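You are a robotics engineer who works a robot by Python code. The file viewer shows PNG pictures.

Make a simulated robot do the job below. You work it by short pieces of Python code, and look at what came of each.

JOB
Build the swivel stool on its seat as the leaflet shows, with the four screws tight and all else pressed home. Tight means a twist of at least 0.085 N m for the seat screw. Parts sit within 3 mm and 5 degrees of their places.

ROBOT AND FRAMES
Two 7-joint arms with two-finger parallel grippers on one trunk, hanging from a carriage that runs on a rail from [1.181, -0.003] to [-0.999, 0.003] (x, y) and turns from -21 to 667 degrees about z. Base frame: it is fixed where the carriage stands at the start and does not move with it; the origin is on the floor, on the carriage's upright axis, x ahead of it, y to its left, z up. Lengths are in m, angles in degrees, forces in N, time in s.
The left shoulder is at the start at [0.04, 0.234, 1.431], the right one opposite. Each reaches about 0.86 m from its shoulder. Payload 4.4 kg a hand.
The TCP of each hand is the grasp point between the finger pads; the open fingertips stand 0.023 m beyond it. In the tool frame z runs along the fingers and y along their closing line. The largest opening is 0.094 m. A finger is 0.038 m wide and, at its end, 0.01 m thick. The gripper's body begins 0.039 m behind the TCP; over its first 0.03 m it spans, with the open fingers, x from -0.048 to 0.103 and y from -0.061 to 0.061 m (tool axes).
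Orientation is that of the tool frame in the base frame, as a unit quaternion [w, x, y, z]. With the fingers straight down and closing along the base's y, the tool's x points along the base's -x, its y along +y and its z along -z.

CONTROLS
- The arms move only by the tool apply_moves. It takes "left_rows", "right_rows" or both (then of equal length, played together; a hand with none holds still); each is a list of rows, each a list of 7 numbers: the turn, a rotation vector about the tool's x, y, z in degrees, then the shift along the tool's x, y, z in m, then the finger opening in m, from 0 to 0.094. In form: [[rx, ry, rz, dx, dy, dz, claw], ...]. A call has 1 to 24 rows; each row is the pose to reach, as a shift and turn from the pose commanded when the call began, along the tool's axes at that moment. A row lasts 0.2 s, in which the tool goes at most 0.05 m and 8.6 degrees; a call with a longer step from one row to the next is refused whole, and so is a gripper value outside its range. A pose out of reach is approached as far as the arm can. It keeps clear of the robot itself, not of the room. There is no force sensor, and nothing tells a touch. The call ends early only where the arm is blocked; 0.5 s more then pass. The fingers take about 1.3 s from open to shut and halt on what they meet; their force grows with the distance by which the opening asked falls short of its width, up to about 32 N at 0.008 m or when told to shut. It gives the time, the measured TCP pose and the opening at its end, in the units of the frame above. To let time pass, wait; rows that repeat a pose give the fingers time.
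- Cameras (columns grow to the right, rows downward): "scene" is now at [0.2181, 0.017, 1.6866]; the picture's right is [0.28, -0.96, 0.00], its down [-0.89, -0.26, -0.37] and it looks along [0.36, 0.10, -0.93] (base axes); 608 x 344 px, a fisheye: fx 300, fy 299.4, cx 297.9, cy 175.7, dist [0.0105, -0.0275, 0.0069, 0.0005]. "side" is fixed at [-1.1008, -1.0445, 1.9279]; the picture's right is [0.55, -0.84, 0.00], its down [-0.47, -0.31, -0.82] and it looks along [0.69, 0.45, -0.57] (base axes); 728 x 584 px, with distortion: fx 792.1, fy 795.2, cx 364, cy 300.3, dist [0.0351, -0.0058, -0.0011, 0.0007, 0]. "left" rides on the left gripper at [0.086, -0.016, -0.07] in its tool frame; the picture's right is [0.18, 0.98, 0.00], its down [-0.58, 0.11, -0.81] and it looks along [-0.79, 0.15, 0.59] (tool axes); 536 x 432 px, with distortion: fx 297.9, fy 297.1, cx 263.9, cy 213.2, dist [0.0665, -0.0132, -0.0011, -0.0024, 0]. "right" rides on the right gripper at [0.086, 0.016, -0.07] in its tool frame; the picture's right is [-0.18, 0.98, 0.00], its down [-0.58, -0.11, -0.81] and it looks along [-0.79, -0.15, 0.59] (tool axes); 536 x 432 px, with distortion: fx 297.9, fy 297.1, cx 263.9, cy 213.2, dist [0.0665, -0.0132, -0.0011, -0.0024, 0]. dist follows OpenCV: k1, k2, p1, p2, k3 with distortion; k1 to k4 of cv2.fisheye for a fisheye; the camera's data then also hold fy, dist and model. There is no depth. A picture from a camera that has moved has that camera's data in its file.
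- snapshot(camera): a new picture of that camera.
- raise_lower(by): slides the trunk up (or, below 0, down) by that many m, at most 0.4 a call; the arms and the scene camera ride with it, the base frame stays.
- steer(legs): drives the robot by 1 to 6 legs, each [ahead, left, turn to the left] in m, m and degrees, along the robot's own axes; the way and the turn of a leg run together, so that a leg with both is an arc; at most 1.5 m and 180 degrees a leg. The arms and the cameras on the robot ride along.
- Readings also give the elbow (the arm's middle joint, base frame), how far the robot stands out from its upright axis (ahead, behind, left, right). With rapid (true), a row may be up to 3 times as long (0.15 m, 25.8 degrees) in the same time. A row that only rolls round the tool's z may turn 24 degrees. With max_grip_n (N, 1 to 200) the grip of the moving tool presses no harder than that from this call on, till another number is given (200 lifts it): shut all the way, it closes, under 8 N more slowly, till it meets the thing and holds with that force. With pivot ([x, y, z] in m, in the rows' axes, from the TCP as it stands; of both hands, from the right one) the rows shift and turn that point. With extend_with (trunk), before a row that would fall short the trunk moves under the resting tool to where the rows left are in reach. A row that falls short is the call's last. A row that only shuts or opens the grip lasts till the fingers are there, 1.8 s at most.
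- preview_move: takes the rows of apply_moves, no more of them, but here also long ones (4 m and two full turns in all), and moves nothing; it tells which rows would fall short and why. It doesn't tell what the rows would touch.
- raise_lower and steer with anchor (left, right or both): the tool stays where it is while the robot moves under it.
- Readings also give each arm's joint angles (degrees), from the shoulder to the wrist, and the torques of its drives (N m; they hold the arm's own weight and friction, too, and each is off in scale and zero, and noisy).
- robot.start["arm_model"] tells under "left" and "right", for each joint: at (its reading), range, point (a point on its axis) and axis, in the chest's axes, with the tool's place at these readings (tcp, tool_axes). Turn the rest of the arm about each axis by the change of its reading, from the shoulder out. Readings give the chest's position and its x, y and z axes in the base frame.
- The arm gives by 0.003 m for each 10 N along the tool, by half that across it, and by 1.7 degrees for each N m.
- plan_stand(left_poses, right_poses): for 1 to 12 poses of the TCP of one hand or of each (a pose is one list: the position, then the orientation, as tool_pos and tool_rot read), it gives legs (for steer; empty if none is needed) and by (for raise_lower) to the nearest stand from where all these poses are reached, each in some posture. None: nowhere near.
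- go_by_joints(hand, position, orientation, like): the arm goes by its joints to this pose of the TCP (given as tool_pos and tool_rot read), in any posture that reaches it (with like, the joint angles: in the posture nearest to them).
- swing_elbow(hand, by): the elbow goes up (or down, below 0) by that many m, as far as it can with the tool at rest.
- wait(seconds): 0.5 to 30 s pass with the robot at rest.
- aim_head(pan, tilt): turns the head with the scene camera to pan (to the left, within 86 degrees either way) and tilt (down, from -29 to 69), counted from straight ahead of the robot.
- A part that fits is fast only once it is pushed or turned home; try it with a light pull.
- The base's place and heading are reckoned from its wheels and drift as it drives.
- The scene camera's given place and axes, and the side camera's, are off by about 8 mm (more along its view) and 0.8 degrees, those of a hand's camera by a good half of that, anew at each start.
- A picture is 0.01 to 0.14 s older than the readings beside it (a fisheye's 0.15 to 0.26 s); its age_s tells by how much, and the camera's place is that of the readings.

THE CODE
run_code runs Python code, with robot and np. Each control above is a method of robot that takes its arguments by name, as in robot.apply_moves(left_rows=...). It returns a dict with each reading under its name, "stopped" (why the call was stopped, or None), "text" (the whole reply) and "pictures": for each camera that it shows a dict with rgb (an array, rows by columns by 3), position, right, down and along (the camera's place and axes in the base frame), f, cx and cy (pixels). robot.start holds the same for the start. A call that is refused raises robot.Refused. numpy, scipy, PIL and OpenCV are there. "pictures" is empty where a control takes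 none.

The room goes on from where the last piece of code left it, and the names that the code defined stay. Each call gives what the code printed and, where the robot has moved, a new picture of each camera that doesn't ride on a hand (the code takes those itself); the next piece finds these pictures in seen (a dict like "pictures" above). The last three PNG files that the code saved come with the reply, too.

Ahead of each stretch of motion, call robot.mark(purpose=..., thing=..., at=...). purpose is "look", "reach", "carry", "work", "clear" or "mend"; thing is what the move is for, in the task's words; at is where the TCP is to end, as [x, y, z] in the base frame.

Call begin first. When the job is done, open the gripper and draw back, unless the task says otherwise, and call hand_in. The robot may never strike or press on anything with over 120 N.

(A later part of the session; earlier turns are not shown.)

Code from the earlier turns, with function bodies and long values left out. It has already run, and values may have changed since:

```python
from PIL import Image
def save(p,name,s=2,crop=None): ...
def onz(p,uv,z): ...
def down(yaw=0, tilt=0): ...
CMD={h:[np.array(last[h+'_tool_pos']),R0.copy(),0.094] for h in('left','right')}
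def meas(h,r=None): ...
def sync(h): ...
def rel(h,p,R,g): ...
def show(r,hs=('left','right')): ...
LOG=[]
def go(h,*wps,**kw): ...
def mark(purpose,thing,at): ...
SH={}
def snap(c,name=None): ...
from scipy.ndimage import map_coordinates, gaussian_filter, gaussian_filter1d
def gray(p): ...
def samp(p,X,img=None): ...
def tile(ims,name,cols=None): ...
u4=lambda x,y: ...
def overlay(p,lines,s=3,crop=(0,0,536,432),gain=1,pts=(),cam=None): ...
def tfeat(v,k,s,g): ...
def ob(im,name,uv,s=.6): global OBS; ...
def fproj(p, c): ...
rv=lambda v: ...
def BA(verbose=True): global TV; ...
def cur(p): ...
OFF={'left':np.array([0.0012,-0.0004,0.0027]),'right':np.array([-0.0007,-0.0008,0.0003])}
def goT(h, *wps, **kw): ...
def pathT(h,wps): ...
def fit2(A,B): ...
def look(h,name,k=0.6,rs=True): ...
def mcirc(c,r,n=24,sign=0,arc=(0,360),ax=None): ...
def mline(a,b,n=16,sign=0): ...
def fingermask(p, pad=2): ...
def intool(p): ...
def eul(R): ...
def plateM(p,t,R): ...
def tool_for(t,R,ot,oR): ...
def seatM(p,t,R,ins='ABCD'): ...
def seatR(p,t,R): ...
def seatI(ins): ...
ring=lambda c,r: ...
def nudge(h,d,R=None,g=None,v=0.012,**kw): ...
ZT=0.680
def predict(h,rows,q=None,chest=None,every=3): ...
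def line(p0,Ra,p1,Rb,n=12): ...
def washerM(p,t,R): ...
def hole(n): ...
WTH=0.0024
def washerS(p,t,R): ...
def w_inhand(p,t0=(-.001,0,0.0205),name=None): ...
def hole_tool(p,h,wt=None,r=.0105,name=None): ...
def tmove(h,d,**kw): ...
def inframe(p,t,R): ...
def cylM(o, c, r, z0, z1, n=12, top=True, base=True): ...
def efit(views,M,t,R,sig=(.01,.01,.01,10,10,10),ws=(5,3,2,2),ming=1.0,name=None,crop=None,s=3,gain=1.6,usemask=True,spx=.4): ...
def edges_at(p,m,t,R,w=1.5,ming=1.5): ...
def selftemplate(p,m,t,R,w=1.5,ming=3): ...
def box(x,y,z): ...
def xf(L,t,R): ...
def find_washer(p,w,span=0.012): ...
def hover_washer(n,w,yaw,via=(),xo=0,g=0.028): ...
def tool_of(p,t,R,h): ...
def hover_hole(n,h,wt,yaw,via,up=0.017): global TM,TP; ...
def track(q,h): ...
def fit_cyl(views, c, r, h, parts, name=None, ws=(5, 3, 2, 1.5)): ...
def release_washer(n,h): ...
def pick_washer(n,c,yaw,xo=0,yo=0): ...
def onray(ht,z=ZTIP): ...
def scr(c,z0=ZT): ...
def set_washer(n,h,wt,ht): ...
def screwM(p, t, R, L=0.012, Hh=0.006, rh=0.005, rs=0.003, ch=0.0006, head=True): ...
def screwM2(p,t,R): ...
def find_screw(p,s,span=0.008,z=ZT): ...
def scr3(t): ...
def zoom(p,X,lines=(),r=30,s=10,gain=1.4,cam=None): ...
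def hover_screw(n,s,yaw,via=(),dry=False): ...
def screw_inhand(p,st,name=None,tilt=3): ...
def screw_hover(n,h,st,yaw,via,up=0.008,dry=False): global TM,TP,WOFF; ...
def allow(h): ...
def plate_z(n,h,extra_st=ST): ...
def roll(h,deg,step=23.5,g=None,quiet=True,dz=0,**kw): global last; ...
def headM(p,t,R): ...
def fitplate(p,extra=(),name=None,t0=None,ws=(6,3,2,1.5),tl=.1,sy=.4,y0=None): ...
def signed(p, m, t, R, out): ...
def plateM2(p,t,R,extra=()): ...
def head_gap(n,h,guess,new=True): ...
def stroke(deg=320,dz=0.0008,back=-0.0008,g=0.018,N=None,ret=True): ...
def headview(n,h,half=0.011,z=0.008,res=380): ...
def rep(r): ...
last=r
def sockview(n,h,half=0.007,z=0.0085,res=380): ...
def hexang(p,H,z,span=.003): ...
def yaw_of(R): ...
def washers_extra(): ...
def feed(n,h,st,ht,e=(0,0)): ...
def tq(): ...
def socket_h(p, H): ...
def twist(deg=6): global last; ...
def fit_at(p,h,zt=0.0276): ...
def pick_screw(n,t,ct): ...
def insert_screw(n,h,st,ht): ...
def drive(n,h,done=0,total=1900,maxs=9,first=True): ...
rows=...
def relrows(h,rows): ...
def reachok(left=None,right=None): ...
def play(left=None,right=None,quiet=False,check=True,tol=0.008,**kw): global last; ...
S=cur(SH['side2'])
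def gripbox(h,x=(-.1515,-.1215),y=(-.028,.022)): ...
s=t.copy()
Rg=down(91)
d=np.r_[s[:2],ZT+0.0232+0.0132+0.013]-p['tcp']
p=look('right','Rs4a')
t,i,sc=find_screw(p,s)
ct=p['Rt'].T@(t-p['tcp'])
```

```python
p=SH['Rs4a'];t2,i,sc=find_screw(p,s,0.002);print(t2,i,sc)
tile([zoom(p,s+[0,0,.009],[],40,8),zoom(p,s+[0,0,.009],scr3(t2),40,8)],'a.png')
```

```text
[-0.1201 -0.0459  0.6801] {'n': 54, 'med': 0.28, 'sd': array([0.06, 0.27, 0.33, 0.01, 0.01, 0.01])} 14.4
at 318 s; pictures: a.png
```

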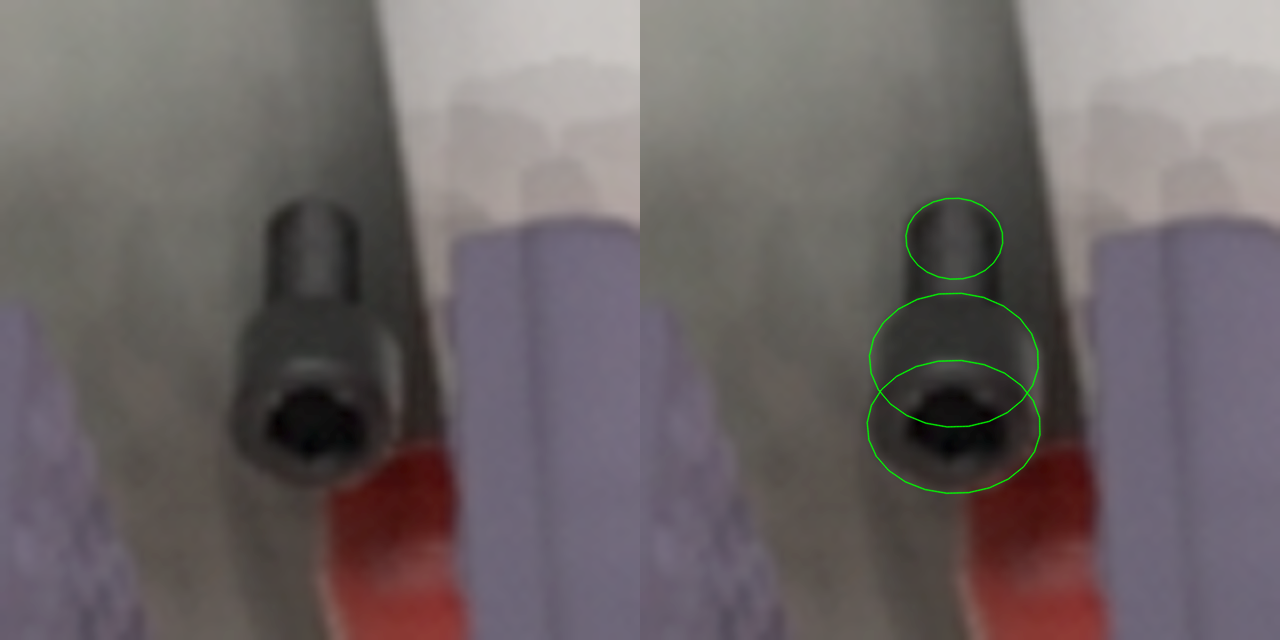

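```python
def find_screw(p,s,span=0.004,z=ZT):
    p=cur(p);g=np.arange(-span,span+1e-9,.0002);C=np.stack(np.meshgrid(g,g),-1).reshape(-1,2);C=np.c_[C+s[:2],np.full(len(C),z+.0178)]
    th=np.linspace(0,2*np.pi,36,endpoint=False);u=np.c_[np.cos(th),np.sin(th),0*th];img=gaussian_filter(gray(p),.4).astype(np.float32)
    sc=(samp(p,C[:,None,:]+.0035*u[None],img)-samp(p,C[:,None,:]+.002*u[None],img)).clip(-10,22).mean(1)
    c=C[sc.argmax()]-[0,0,.0178];t,R,i=efit([p],screwM2,c,np.eye(3),sig=(.0004,.0004,.0003,.01,.01,.01),ws=(1.5,1));print('   socket',c);return t,i,round(float(sc.max())*1.5,1)
t,i,sc=find_screw(p,s);ct=p['Rt'].T@(t-p['tcp']);print('screw',t,i,sc,'in tool',np.round(ct*1e3,1))
ZS=0.0380;ST=None
if sc>15 and np.linalg.norm(ct[:2])<0.003: ST=pick_screw('Rs4',t,ct)
ZS=0.0367
```

```text
socket [-0.1201 -0.046   0.68  ]
screw [-0.1201 -0.0459  0.6801] {'n': 54, 'med': 0.27, 'sd': array([0.05, 0.2 , 0.23, 0.01, 0.01, 0.01])} 26.3 in tool [ 0.2  0.1 49.7]
Rs4b tcp [-0.1202 -0.0468  0.7184] off [-0.8  0.1  3.1] cam-meas [ 0.2 -1.3  2.6] rot [-0.01  0.04 -0.1 ]
   socket [-0.1207 -0.0469  0.68  ]
screw [-0.1206 -0.0467  0.6802] 55 0.28 21.0 in tool [-0.4  0.3 38.2]
right pos [-0.1204 -0.0461  0.7172] err [-1.   0.9  1.9] rot [-0.1  0.2 -0.1] grip 0.0088 q [6.8, 16.1, -125.7, 108.0, -3.3, -91.1, 33.4] elb [0.0656, -0.3147, 0.9074] tq [-2.49, -1.46, -0.07, 7.29, -0.12, 0.01, -0.05]
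t 319.7 chest [-0.0004, 0.0002, 1.2719] stopped None
Rs4c tcp [-0.1202 -0.0467  0.7185] off [-0.9  0.3  3.2] cam-meas [ 0.3 -1.2  2.6] rot [-0.    0.05 -0.1 ]
at 320 s; pictures: scene, side, a.png
```

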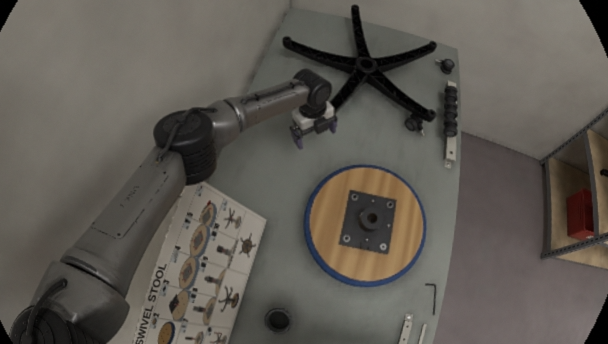

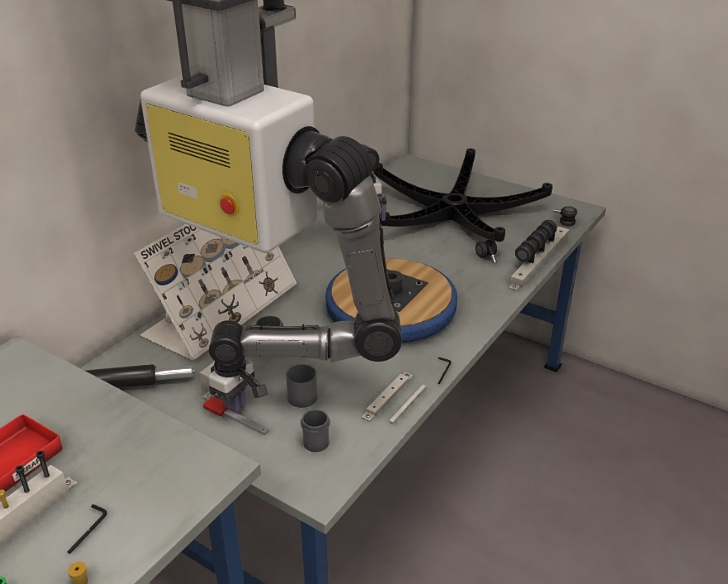

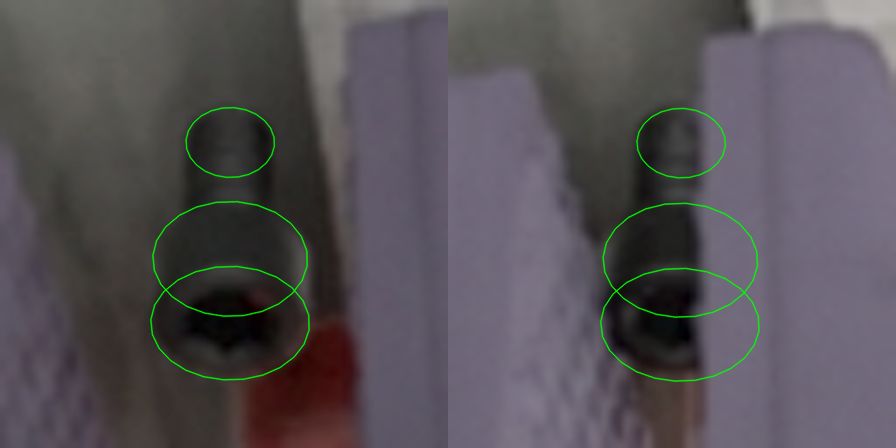

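```python
PL=np.array([0.4413,-0.1195,0.7378])
a=CMD['right'][0]+OFF['right']
via=[(a+[0,0,0.035],down(95),None,0.02),((-0.09,-0.06,0.815),down(115),None),((0.12,-0.12,0.83),down(170),None),((0.33,-0.17,0.825),down(215),None)]
rows=pathT('right',via+[(hole('hB')+[0,0,.07],down(230),None)]);o=predict('right',rows,every=4)
yaw=min(230+(o[-1][0][6]+158),255);print(yaw)
via[3]=(via[3][0],down(yaw-15),None);via[2]=(via[2][0],down((yaw+105)/2),None)
ht,s2=screw_hover('Rs4','hB',ST,yaw,via,up=0.012);print(allow('right'))
```

```text
3 [  13.   15. -130.  122.    0. -102.   23.] elb [ 0.1  -0.31  0.91] short 0.0
7 [  33.   16. -134.  135.   13. -100.   -1.] elb [ 0.22 -0.32  0.95] short 0.0
11 [  59.   20. -139.  138.   26.  -81.  -30.] elb [ 0.33 -0.34  1.06] short 0.0
15 [  83.   22. -147.  128.   39.  -53.  -69.] elb [ 0.39 -0.36  1.2 ] short 0.0
19 [  88.   23. -147.  110.   60.  -38. -125.] elb [ 0.39 -0.36  1.24] short 0.0
20 [  88.   23. -147.  108.   62.  -37. -129.] elb [ 0.39 -0.36  1.23] short 0.0
255
right pos [ 0.384  -0.172   0.7888] err [-0.2  2.1  1.2] rot [0.3 0.1 0.2] grip 0.0076 q [77.3, 31.0, -132.1, 105.7, 59.6, -48.5, -164.6] elb [0.3618, -0.406, 1.1793] tq [17.4, 0.93, 6.08, 1.91, -0.2, 0.16, -0.01]
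t 325.6 chest [-0.0004, 0.0002, 1.2717] stopped None
Rs4e tcp [ 0.3842 -0.1721  0.7893] off [0.  2.  1.7] cam-meas [ 0.3 -0.2  1. ] rot [0.26 0.03 0.34]
plate [ 0.4408 -0.1197  0.7361] [-177.86   -0.11    0.03] 61 0.1 [0.05 0.14 0.19] hole [-2.33 -0.79 53.07] washer off [-0.23 -1.61 -2.4 ] 37
screw [ 0.92  0.04 38.17] [-0.02 -1.66  1.5 ] {'n': 21, 'med': 0.12, 'sd': array([0.19, 0.1 , 0.1 , 0.57, 0.9 , 0.01])}
[360.0, -10.0]
at 326 s; pictures: scene, side, a.png, b.png
```

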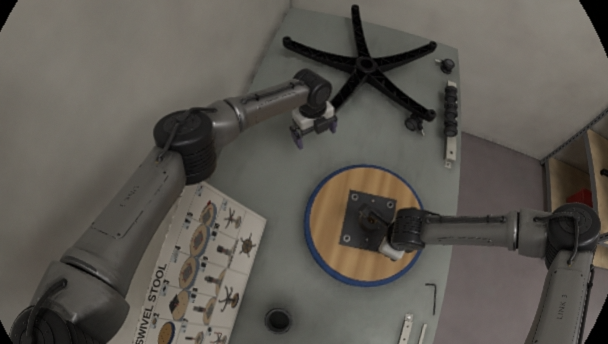

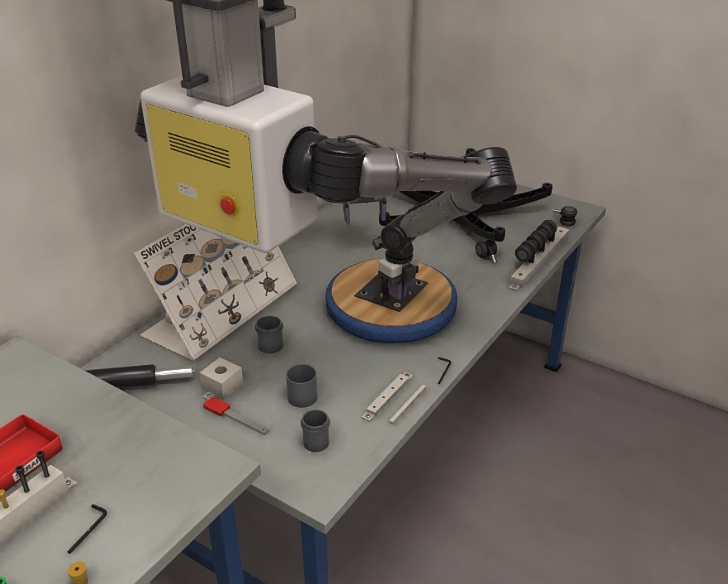

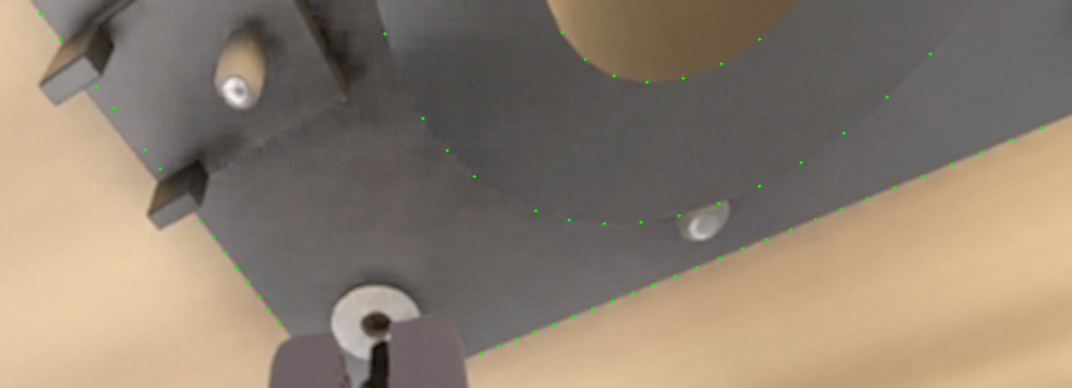

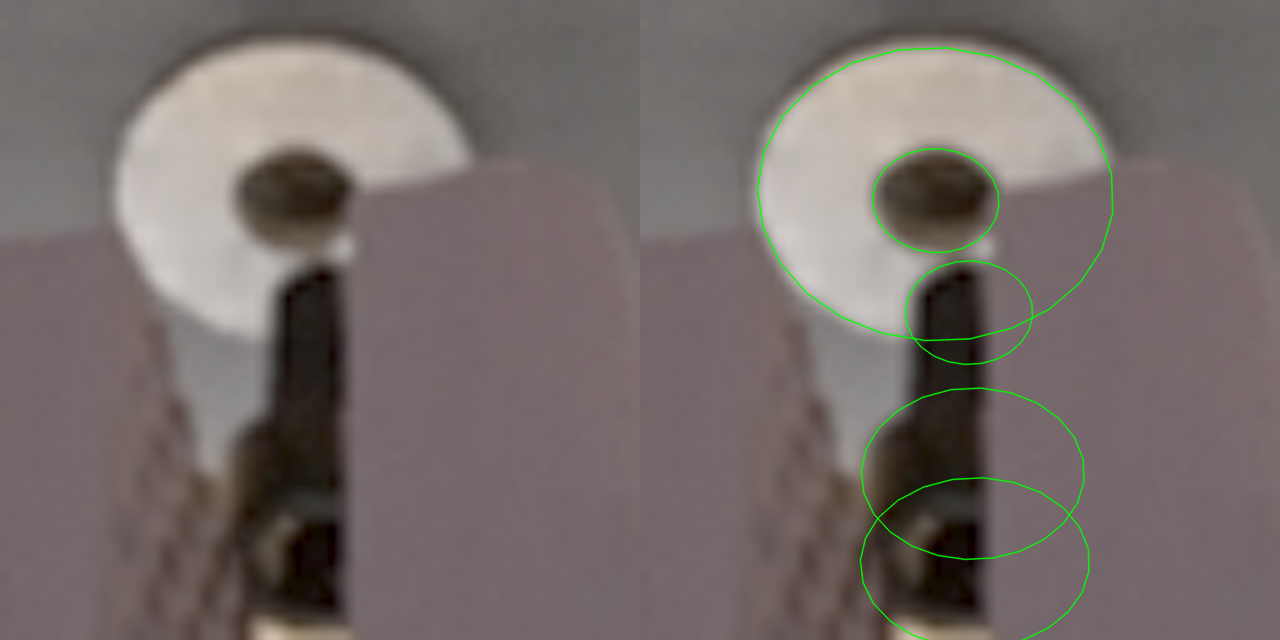

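```python
import inspect
p=snap('right','Rs4chk')
save(p,'a.png',2)
```

```text
at 326 s; pictures: a.png
```

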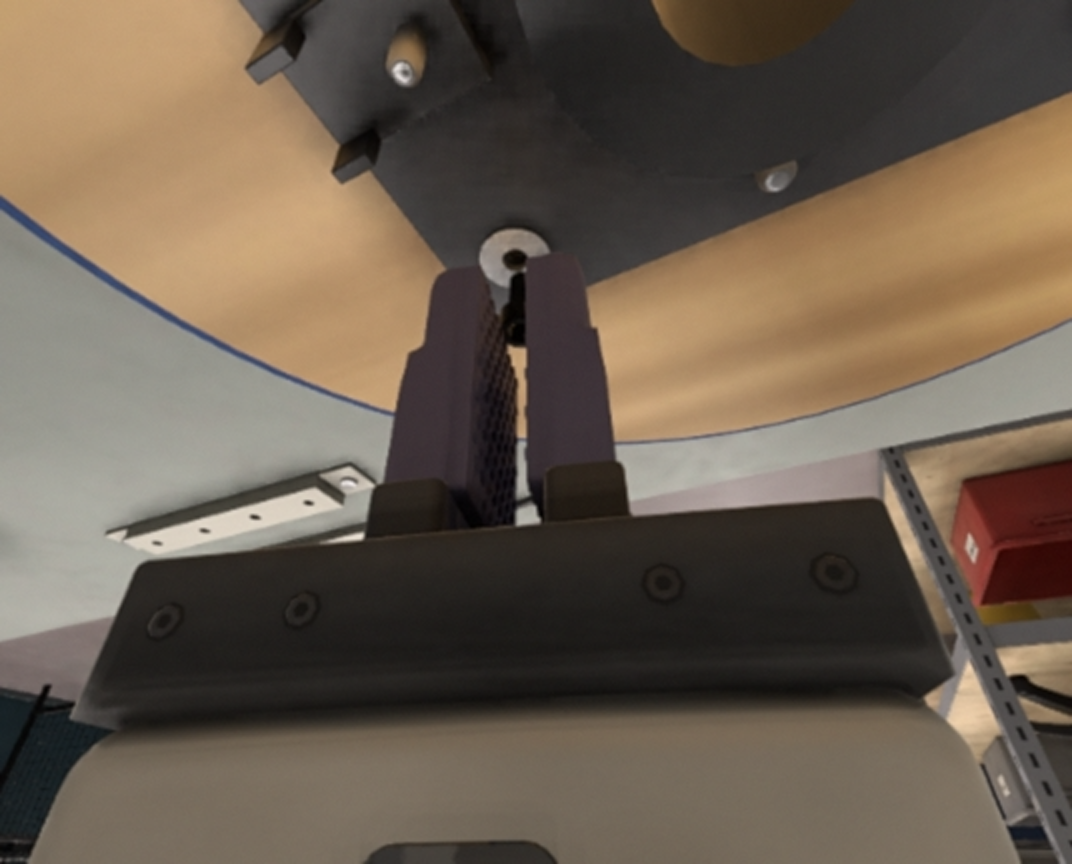

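```python
q=intool(p);ST=np.array([0.0007,0,0.0382])
c=ht+WOFF
tile([zoom(p,c,[],24,14,1.7,q),zoom(p,c,[ring(c,.009),ring(c,.0032),ring(ht,.0033),ring(ht+[0,0,.004],.003),ring(ST,.003)],24,14,1.7,q)],'a.png');print(WTH)
```

```text
0.0024
at 326 s; pictures: a.png
```

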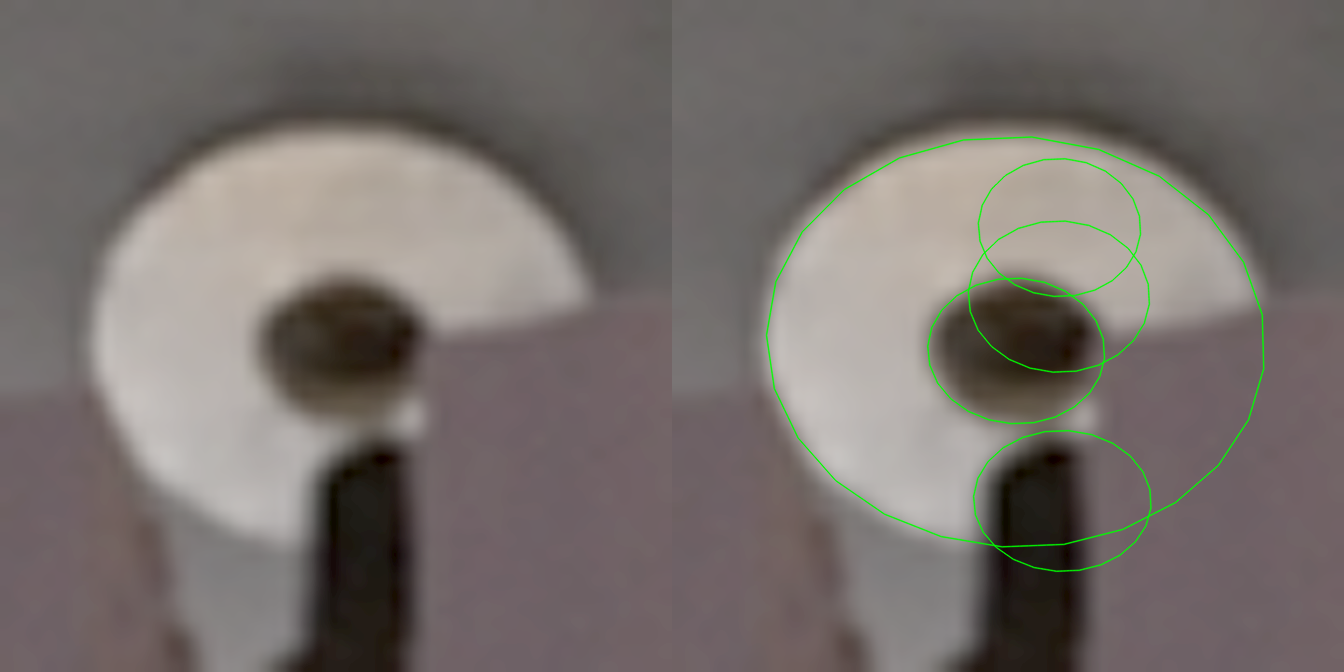

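```python
WOFF=WOFF*np.array([1,1.2,1]);ST=np.array([0.0005,0.0001,0.0380])
mark('carry','seat screw',CMD['right'][0]+OFF['right']-[0,0,.02])
ht=insert_screw('Rs4','hB',ST,ht);print(ht)
```

```text
Rs4f tcp [ 0.3818 -0.1745  0.78  ] off [-0.1  1.4  3.6] cam-meas [-0.9 -0.8  2. ] rot [-0.03  0.02 -0.1 ]
  track [ 0.4407 -0.1192  0.737 ] [-177.82   -0.09    0.01] 49 0.1 [0.05 0.12 0.18] hole [ 1.08  0.65 42.95]
tip error [ 0.44 -0.61] gap 2.55
Rs4f2 tcp [ 0.3818 -0.1753  0.7776] off [-0.   0.5  5.7] cam-meas [ 0.6 -1.  -0.6] rot [ 0.01  0.04 -0.09]
  track [ 0.4415 -0.1204  0.7368] [-177.86   -0.08    0.02] 47 0.1 [0.05 0.12 0.16] hole [ 0.88  1.6  40.68]
tip below washer top -0.28
CHECK
None
at 328 s; pictures: scene, side
```

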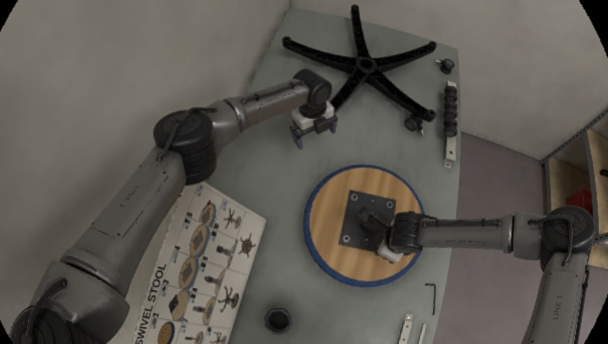

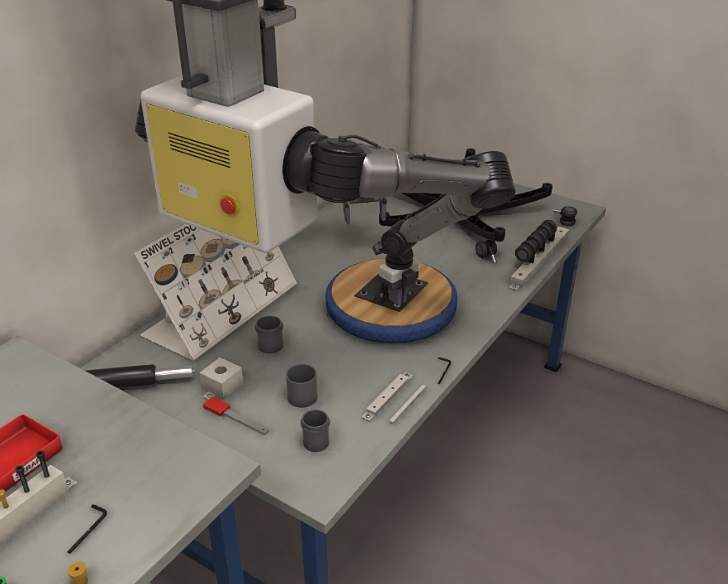

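```python
ims=[]
for n in ['Rs4f','Rs4f2']:
    p=SH[n];h_=track(p,'hB');q=intool(p);c=h_+WOFF/np.array([1,1.2,1])
    ims+=[zoom(p,ST,[],24,10,1.9,q),zoom(p,ST,[ring(c,.009),ring(c,.0032),ring(ST,.0026)],24,10,1.9,q)]
tile(ims,'a.png',2);show(last,('right',));print(OFF)
```

```text
track [ 0.4407 -0.1192  0.737 ] [-177.82   -0.09    0.01] 49 0.1 [0.05 0.12 0.18] hole [ 1.08  0.65 42.95]
  track [ 0.4415 -0.1204  0.7368] [-177.86   -0.08    0.02] 47 0.1 [0.05 0.12 0.16] hole [ 0.88  1.6  40.68]
right pos [ 0.3815 -0.1748  0.7779] err [-0.3  0.9  6. ] rot [ 0.1  0.1 -0.1] grip 0.0076 q [75.8, 30.8, -132.3, 104.3, 58.5, -47.6, -164.4] elb [0.3627, -0.4042, 1.1682] tq [15.52, 0.63, 4.52, 0.18, -0.22, 0.15, -0.08]
t 327.9 chest [-0.0003, 0.0, 1.2718] stopped None
{'left': array([ 0.0008, -0.0008,  0.0016]), 'right': array([-0.0003,  0.0015,  0.0026])}
at 328 s; pictures: a.png
```

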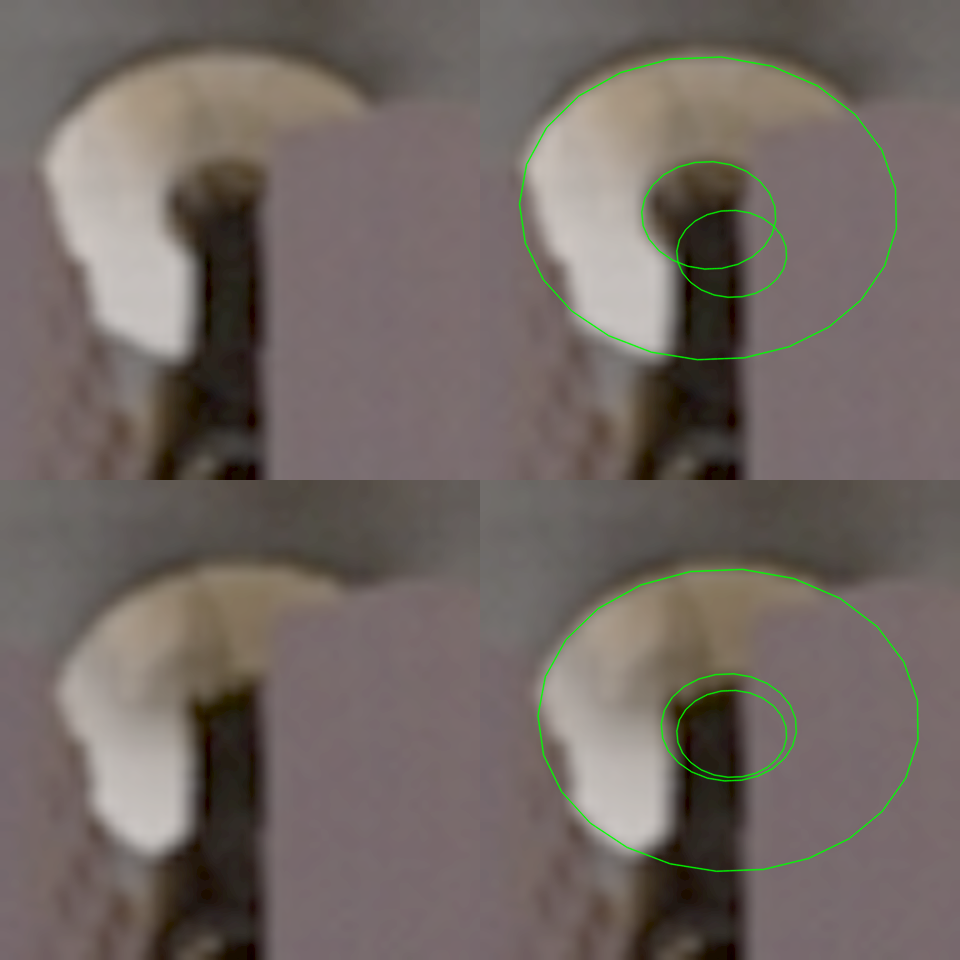

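```python
for r,c in LOG[-5:]: print(r['t'],r['right_tool_pos'],np.round((np.array(r['right_tool_pos'])-c['right'][0])*1e3,1),r['right_joint torques'],r['right_joint angles'])
ims=[]
for n in ['Rs2f2','Rs3f2','Rs4f2','Rs2f','Rs3f','Rs4f']:
    if n in SH: p=SH[n];ims.append(zoom(p,ST,[],20,11,1.9,intool(p)))
tile(ims,'a.png',3);print([k for k in SH if k.startswith('Rs')])
```

```text
319.7 [-0.1204, -0.0461, 0.7172] [-1.   0.9  1.9] [-2.49, -1.46, -0.07, 7.29, -0.12, 0.01, -0.05] [6.8, 16.1, -125.7, 108.0, -3.3, -91.1, 33.4]
322.8 [0.1055, -0.1157, 0.8296] [-0.2  0.8  3.5] [9.22, 1.29, 3.04, 6.65, -0.22, 0.06, 0.01] [49.6, 27.0, -129.2, 138.2, 23.6, -87.6, -48.6]
325.6 [0.384, -0.172, 0.7888] [-0.2  2.1  1.2] [17.4, 0.93, 6.08, 1.91, -0.2, 0.16, -0.01] [77.3, 31.0, -132.1, 105.7, 59.6, -48.5, -164.6]
326.8 [0.3823, -0.1741, 0.779] [0.3 1.8 2.6] [16.86, 0.47, 6.07, 1.44, -0.23, 0.11, 0.01] [76.1, 30.9, -132.3, 104.6, 58.7, -47.7, -164.5]
327.9 [0.3815, -0.1748, 0.7779] [-0.3  0.9  6. ] [15.52, 0.63, 4.52, 0.18, -0.22, 0.15, -0.08] [75.8, 30.8, -132.3, 104.3, 58.5, -47.6, -164.4]
['Rs1a', 'Rs1b', 'Rs1c', 'Rs1e', 'Rs1f', 'Rs1g', 'Rs1g2', 'Rs1g3', 'Rs1h', 'Rs1i', 'Rs1j', 'Rs1k0', 'Rs1k1', 'Rs1l', 'Rs1m', 'Rs1n', 'Rs1o', 'Rs1p', 'Rs1q', 'Rs2a', 'Rs2b', 'Rs2c', 'Rs2e', 'Rs2f', 'Rs2f2', 'Rs2g', 'Rs2k0', 'Rs2k1', 'Rs2k2', 'Rs2k3', 'Rs2k4', 'Rs2k5', 'Rs3a', 'Rs3b', 'Rs3c', 'Rs3e', 'Rs3f', 'Rs3f2', 'Rs3g', 'Rs3k0', 'Rs3k1', 'Rs3k2', 'Rs3k3', 'Rs3k4', 'Rs4z', 'Rs4a', 'Rs4b', 'Rs4c', 'Rs4e', 'Rs4chk', 'Rs4f', 'Rs4f2']
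at 328 s; pictures: a.png
```

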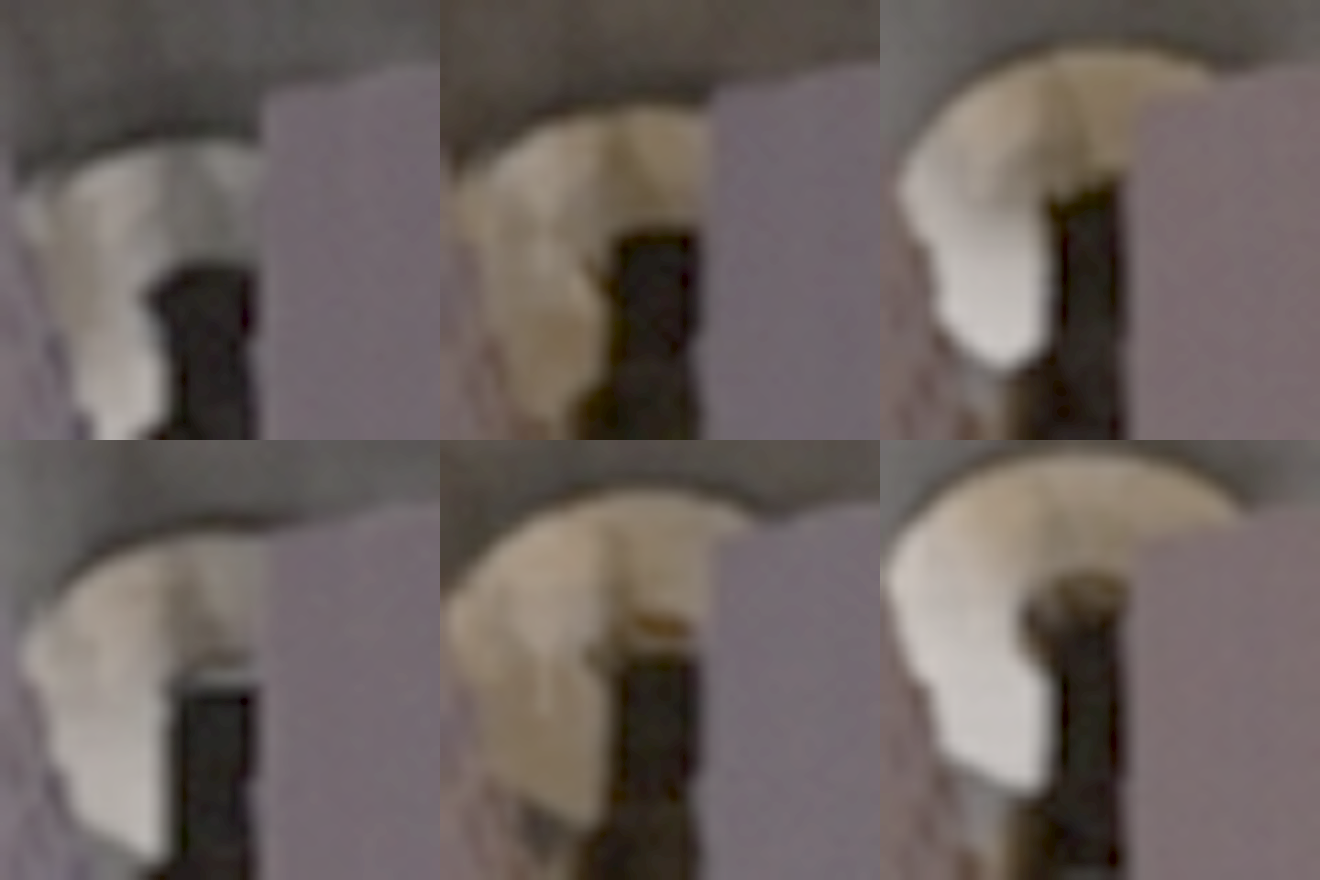

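```python
ims=[]
for n in ['Rs4chk','Rs4f','Rs4f2']:
    p=SH[n];q=intool(p);ims.append(zoom(p,ST,[],12,18,2.2,q))
p=snap('right','Rs4f3');ims.append(zoom(p,ST,[],12,18,2.2,intool(p)))
for n in ['Rs2f','Rs3f']:
    p=SH[n];q=intool(p);ims.append(zoom(p,ST,[],12,18,2.2,q))
tile(ims,'a.png',3)
print(hole('hB'))
for n in ['Rs2f','Rs2f2','Rs2g','Rs3f','Rs3f2','Rs3g','Rs4e','Rs4f','Rs4f2','Rs4f3']: print(n,SH[n]['tcp'],SH[n]['cmd'][0])
```

```text
[ 0.3832 -0.1737  0.7378]
Rs2f [ 0.3791 -0.0697  0.7764] [ 0.3788 -0.0683  0.7744]
Rs2f2 [ 0.3803 -0.0703  0.774 ] [ 0.3788 -0.0683  0.7719]
Rs2g [ 0.3799 -0.0697  0.7686] [ 0.3786 -0.0678  0.7646]
Rs3f [ 0.5001 -0.0657  0.7786] [ 0.4993 -0.0665  0.7763]
Rs3f2 [ 0.4983 -0.0658  0.7741] [ 0.4993 -0.0665  0.7729]
Rs3g [ 0.4988 -0.0656  0.769 ] [ 0.4996 -0.0665  0.7655]
Rs4e [ 0.3842 -0.1721  0.7893] [ 0.3842 -0.1741  0.7876]
Rs4f [ 0.3818 -0.1745  0.78  ] [ 0.382  -0.1759  0.7764]
Rs4f2 [ 0.3818 -0.1753  0.7776] [ 0.3818 -0.1757  0.7719]
Rs4f3 [ 0.3818 -0.1753  0.7776] [ 0.3818 -0.1757  0.7719]
at 328 s; pictures: a.png
```

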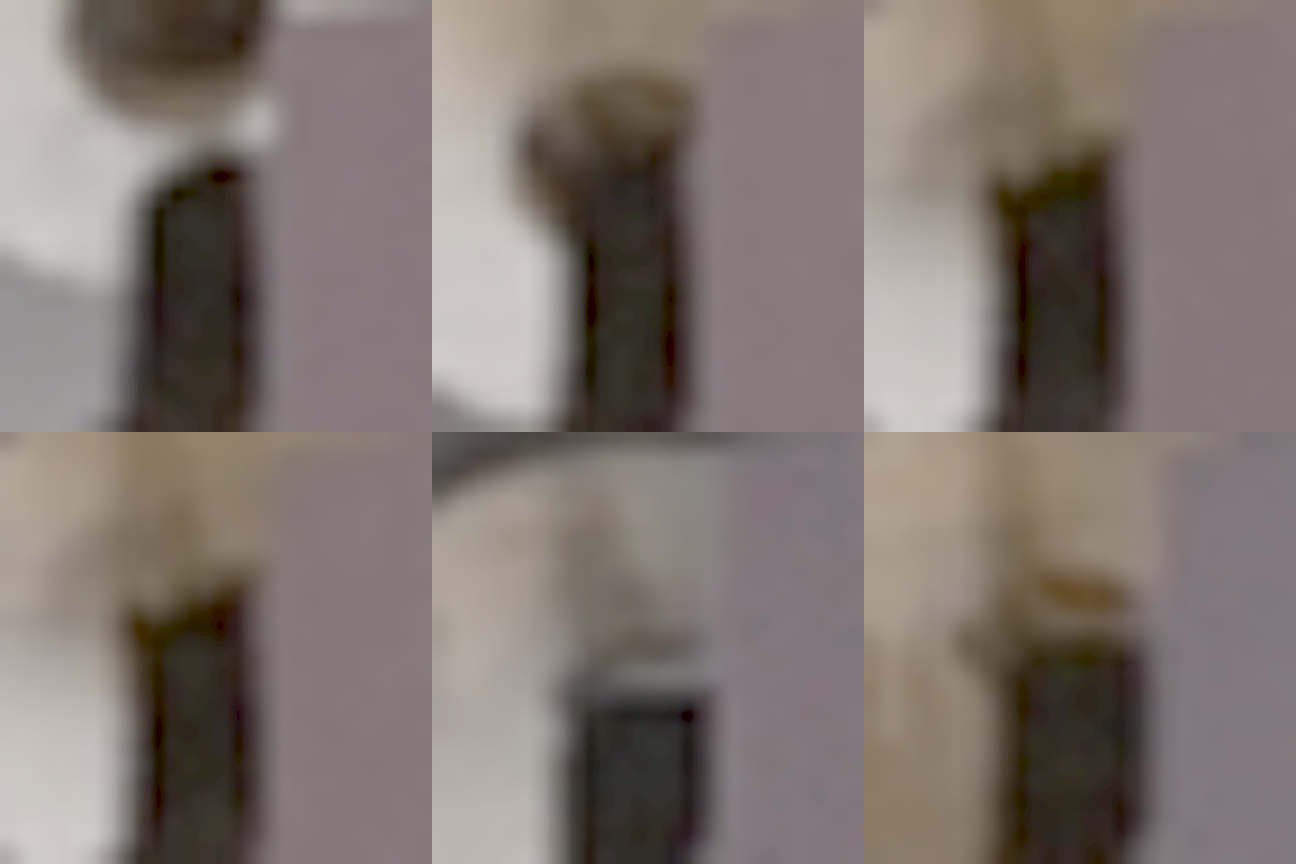

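```python
tmove('right',(0,0.0013,-0.0003),v=0.001,quiet=True)
p=look('right','Rs4f4',0,False);ht=track(p,'hB');q=intool(p);c=ht+WOFF/np.array([1,1.2,1]);print('below washer top',ST[2]-ht[2]+WTH);show(last,('right',))
tile([zoom(p,ST,[],24,12,1.9,q),zoom(p,ST,[ring(c,.009),ring(c,.0032),ring(ST,.0026)],24,12,1.9,q)],'a.png',2)
```

```text
Rs4f4 tcp [ 0.3818 -0.175   0.778 ] off [-1.3  1.1  5.9] cam-meas [-0.2 -0.6  0.5] rot [-0.07  0.2  -0.06]
  track [ 0.4411 -0.1202  0.7373] [-177.81   -0.12    0.03] 44 0.09 [0.05 0.13 0.18] hole [ 0.77  1.35 40.57]
below washer top -0.00016714045991768301
right pos [ 0.3819 -0.1747  0.7778] err [-1.2  1.4  5.6] rot [ 0.2  0.2 -0.1] grip 0.0076 q [75.8, 30.7, -132.3, 104.2, 58.9, -47.6, -164.6] elb [0.3593, -0.4069, 1.1688] tq [16.0, 0.71, 4.97, -0.16, -0.46, 0.27, -0.08]
t 328.7 chest [-0.0004, -0.0001, 1.2717] stopped None
at 329 s; pictures: scene, side, a.png
```

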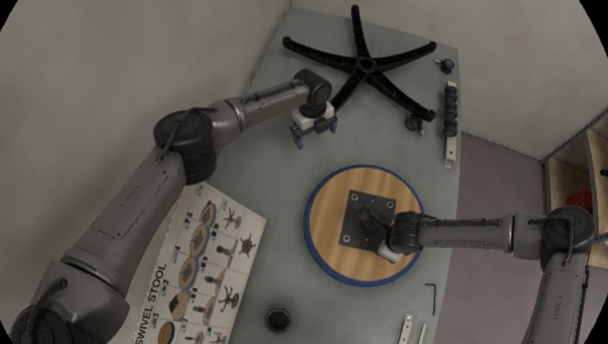

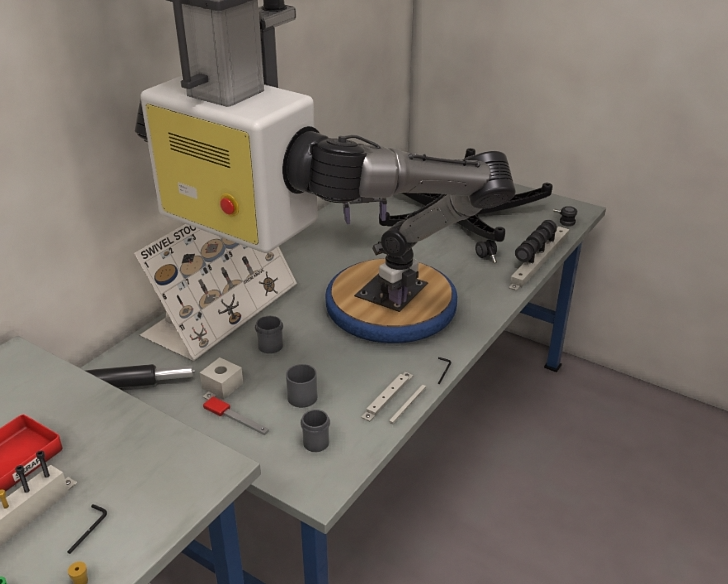

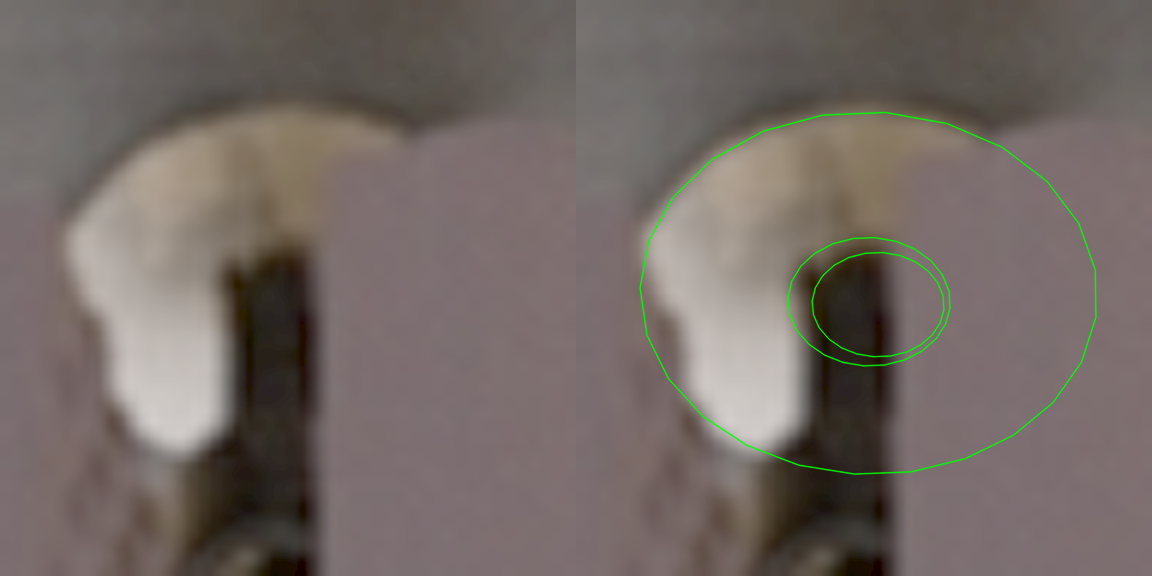

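```python
mark('mend','seat screw',CMD['right'][0]+OFF['right']+[0,0,.004])
tmove('right',(0,0,-0.0042),v=0.002,quiet=True)
p=look('right','Rs4f5',0,False);ht=track(p,'hB');q=intool(p);c=ht+WOFF/np.array([1,1.2,1]);print('below washer top',ST[2]-ht[2]+WTH);show(last,('right',))
tile([zoom(p,ST,[],24,12,1.9,q),zoom(p,ST,[ring(c,.009),ring(c,.0032),ring(ST,.0026)],24,12,1.9,q)],'a.png',2)
```

```text
Rs4f5 tcp [ 0.3828 -0.1752  0.7793] off [-0.3  0.9  2.9] cam-meas [ 1.4 -1.   0.6] rot [ 0.01  0.08 -0.03]
  track [ 0.4416 -0.12    0.7371] [-177.79   -0.14   -0.02] 48 0.09 [0.05 0.12 0.17] hole [ 0.98  0.68 42.12]
below washer top -0.0017214676566728727
right pos [ 0.3821 -0.1747  0.779 ] err [-1.   1.4  2.6] rot [ 0.2  0.  -0. ] grip 0.0077 q [76.0, 30.9, -132.3, 104.5, 58.6, -47.7, -164.5] elb [0.3586, -0.4075, 1.1717] tq [17.67, 1.36, 5.91, 1.88, -0.09, 0.1, -0.04]
t 329.7 chest [-0.0004, 0.0002, 1.2717] stopped None
at 330 s; pictures: scene, side, a.png
```

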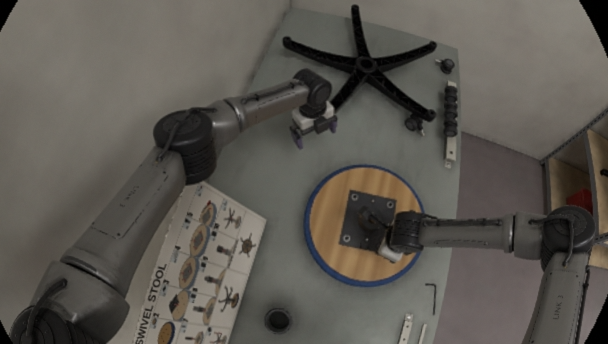

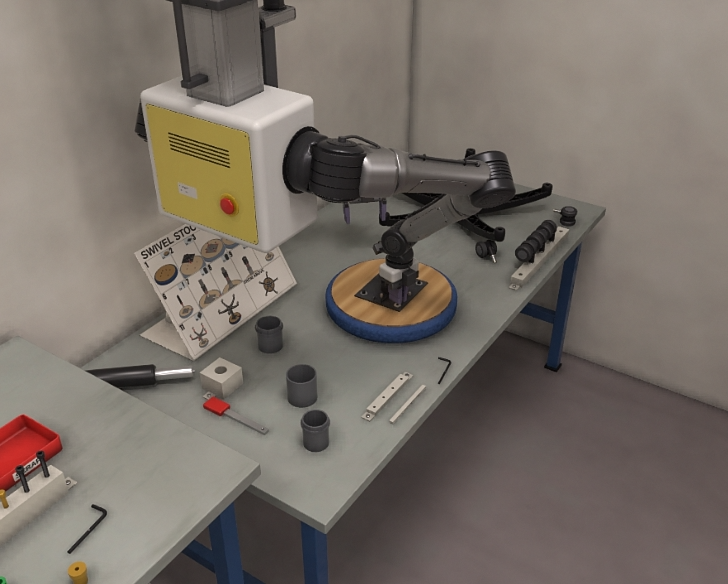

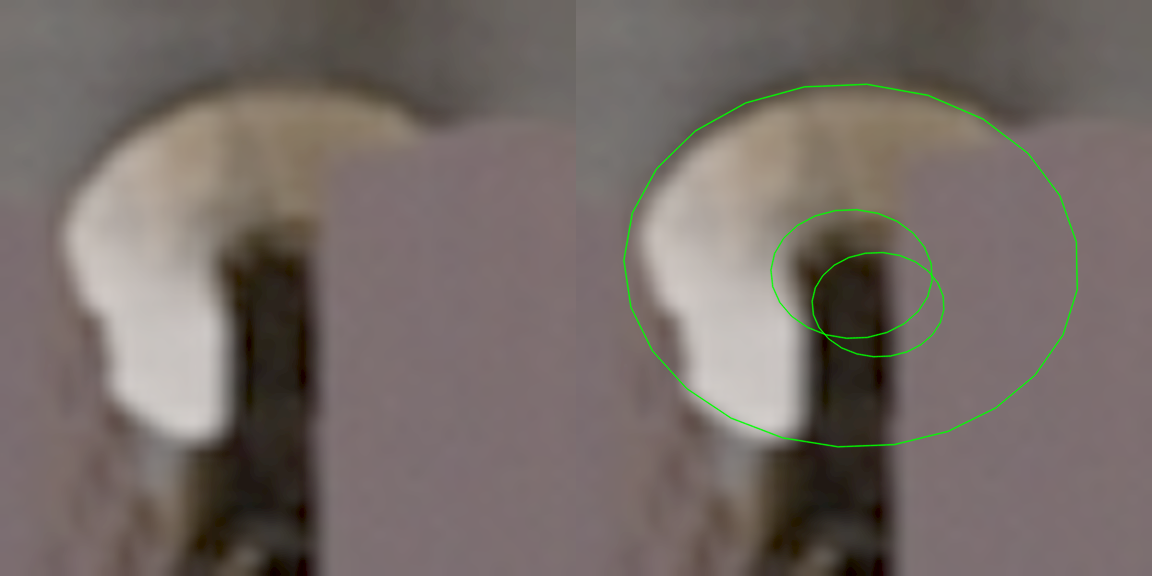

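```python
tmove('right',(0.0006,0.0008,0.0003),v=0.001,quiet=True)
p=look('right','Rs4f6',0,False);ht=track(p,'hB');q=intool(p);c=ht+WOFF*[0,0,1]
ims=[zoom(p,ST,[ring(c,.009),ring(c,.0032),ring(ST,.0026)],24,12,1.9,q)]
mark('carry','seat screw',CMD['right'][0]+OFF['right']-[0,0,.009])
tmove('right',(0,0,0.0045),v=0.002,quiet=True)
p=look('right','Rs4f7',0,False);ht=track(p,'hB');q=intool(p);c=ht+WOFF*[0,0,1];print('below washer top',ST[2]-ht[2]+WTH);show(last,('right',))
tile(ims+[zoom(p,ST,[ring(c,.009),ring(c,.0032),ring(ST,.0026)],24,12,1.9,q)],'a.png',2)
```

```text
Rs4f6 tcp [ 0.3831 -0.1749  0.7784] off [-0.9  0.9  2.3] cam-meas [-0.7 -0.7  0.6] rot [-0.05 -0.04 -0.14]
  track [ 0.4412 -0.12    0.7361] [-177.9    -0.07    0.03] 48 0.1 [0.05 0.12 0.17] hole [ 0.54 -0.09 42.17]
Rs4f7 tcp [ 0.3828 -0.1748  0.7751] off [-1.2  0.8  3.5] cam-meas [-0.4 -0.1 -0.2] rot [ 0.02  0.06 -0.19]
  track [ 0.4408 -0.12    0.7374] [-177.91   -0.12   -0.02] 45 0.1 [0.05 0.12 0.16] hole [ 0.54 -0.14 37.55]
below washer top 0.002848553992018881
right pos [ 0.383  -0.1748  0.7752] err [-1.   0.9  3.6] rot [ 0.2  0.  -0. ] grip 0.0077 q [75.5, 30.6, -132.3, 103.6, 58.6, -47.3, -164.7] elb [0.3572, -0.4082, 1.1685] tq [17.12, 0.74, 5.87, 1.68, -0.22, 0.15, -0.02]
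t 331.4 chest [-0.0004, 0.0002, 1.2717] stopped None
at 331 s; pictures: scene, side, a.png
```

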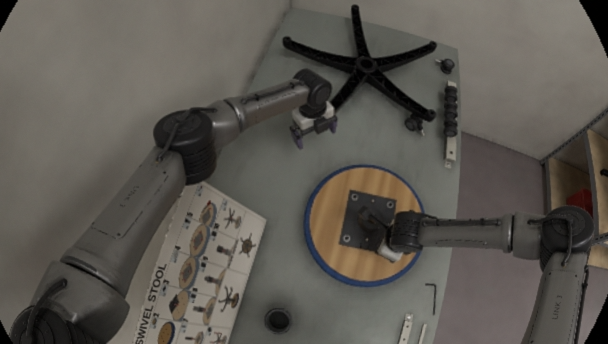

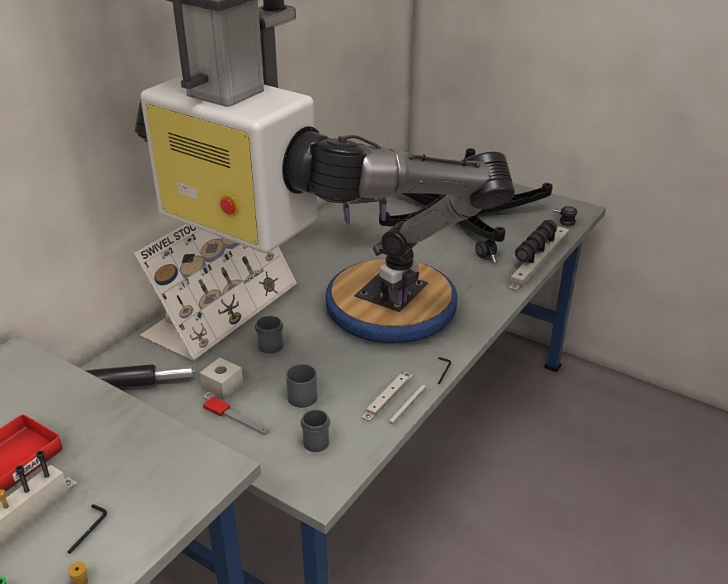

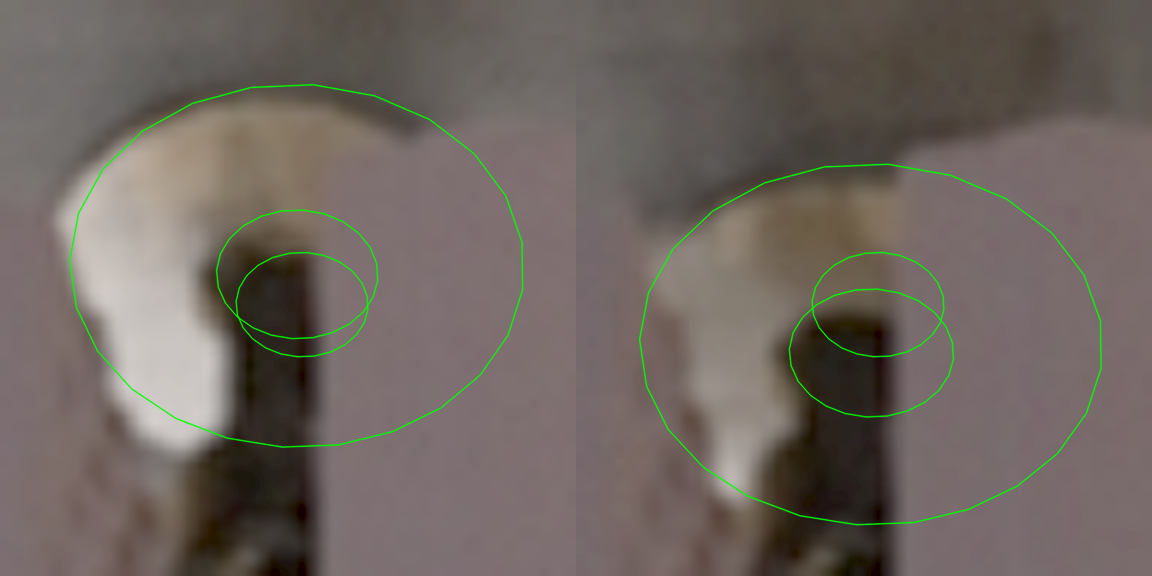

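```python
SH['Rs4f']=SH['Rs4f7'];ST=np.array([0.0003,0,0.0383])
ht=feed('Rs4','hB',ST,ht);show(last,('right',));print(allow('right'))
```

```text
right pos [ 0.3842 -0.1744  0.7715] err [0.2 1.3 6.7] rot [ 0.2  0.  -0. ] grip 0.0077 q [75.1, 30.4, -132.3, 103.1, 58.5, -47.1, -164.8] elb [0.3588, -0.4046, 1.1665] tq [14.15, 0.68, 4.31, -0.96, -0.47, 0.25, -0.05]
t 332.4 chest [-0.0004, -0.0001, 1.2719] stopped None
Rs4g tcp [ 0.3838 -0.1747  0.7722] off [-0.2  1.   7.3] cam-meas [-0.7 -0.5  1.4] rot [ 0.04 -0.03 -0.07]
  track [ 0.4421 -0.1201  0.7374] [-177.82   -0.07    0.01] 46 0.1 [0.05 0.12 0.15] hole [ 0.21  0.21 34.7 ]
tip below plate top 3.6
right pos [ 0.3842 -0.1744  0.7715] err [0.2 1.3 6.7] rot [ 0.2  0.  -0. ] grip 0.0077 q [75.1, 30.4, -132.3, 103.1, 58.5, -47.1, -164.8] elb [0.3588, -0.4046, 1.1665] tq [14.15, 0.68, 4.31, -0.96, -0.47, 0.25, -0.05]
t 332.4 chest [-0.0004, -0.0001, 1.2719] stopped None
[360.0, -10.0]
at 332 s; pictures: scene, side, a.png
```

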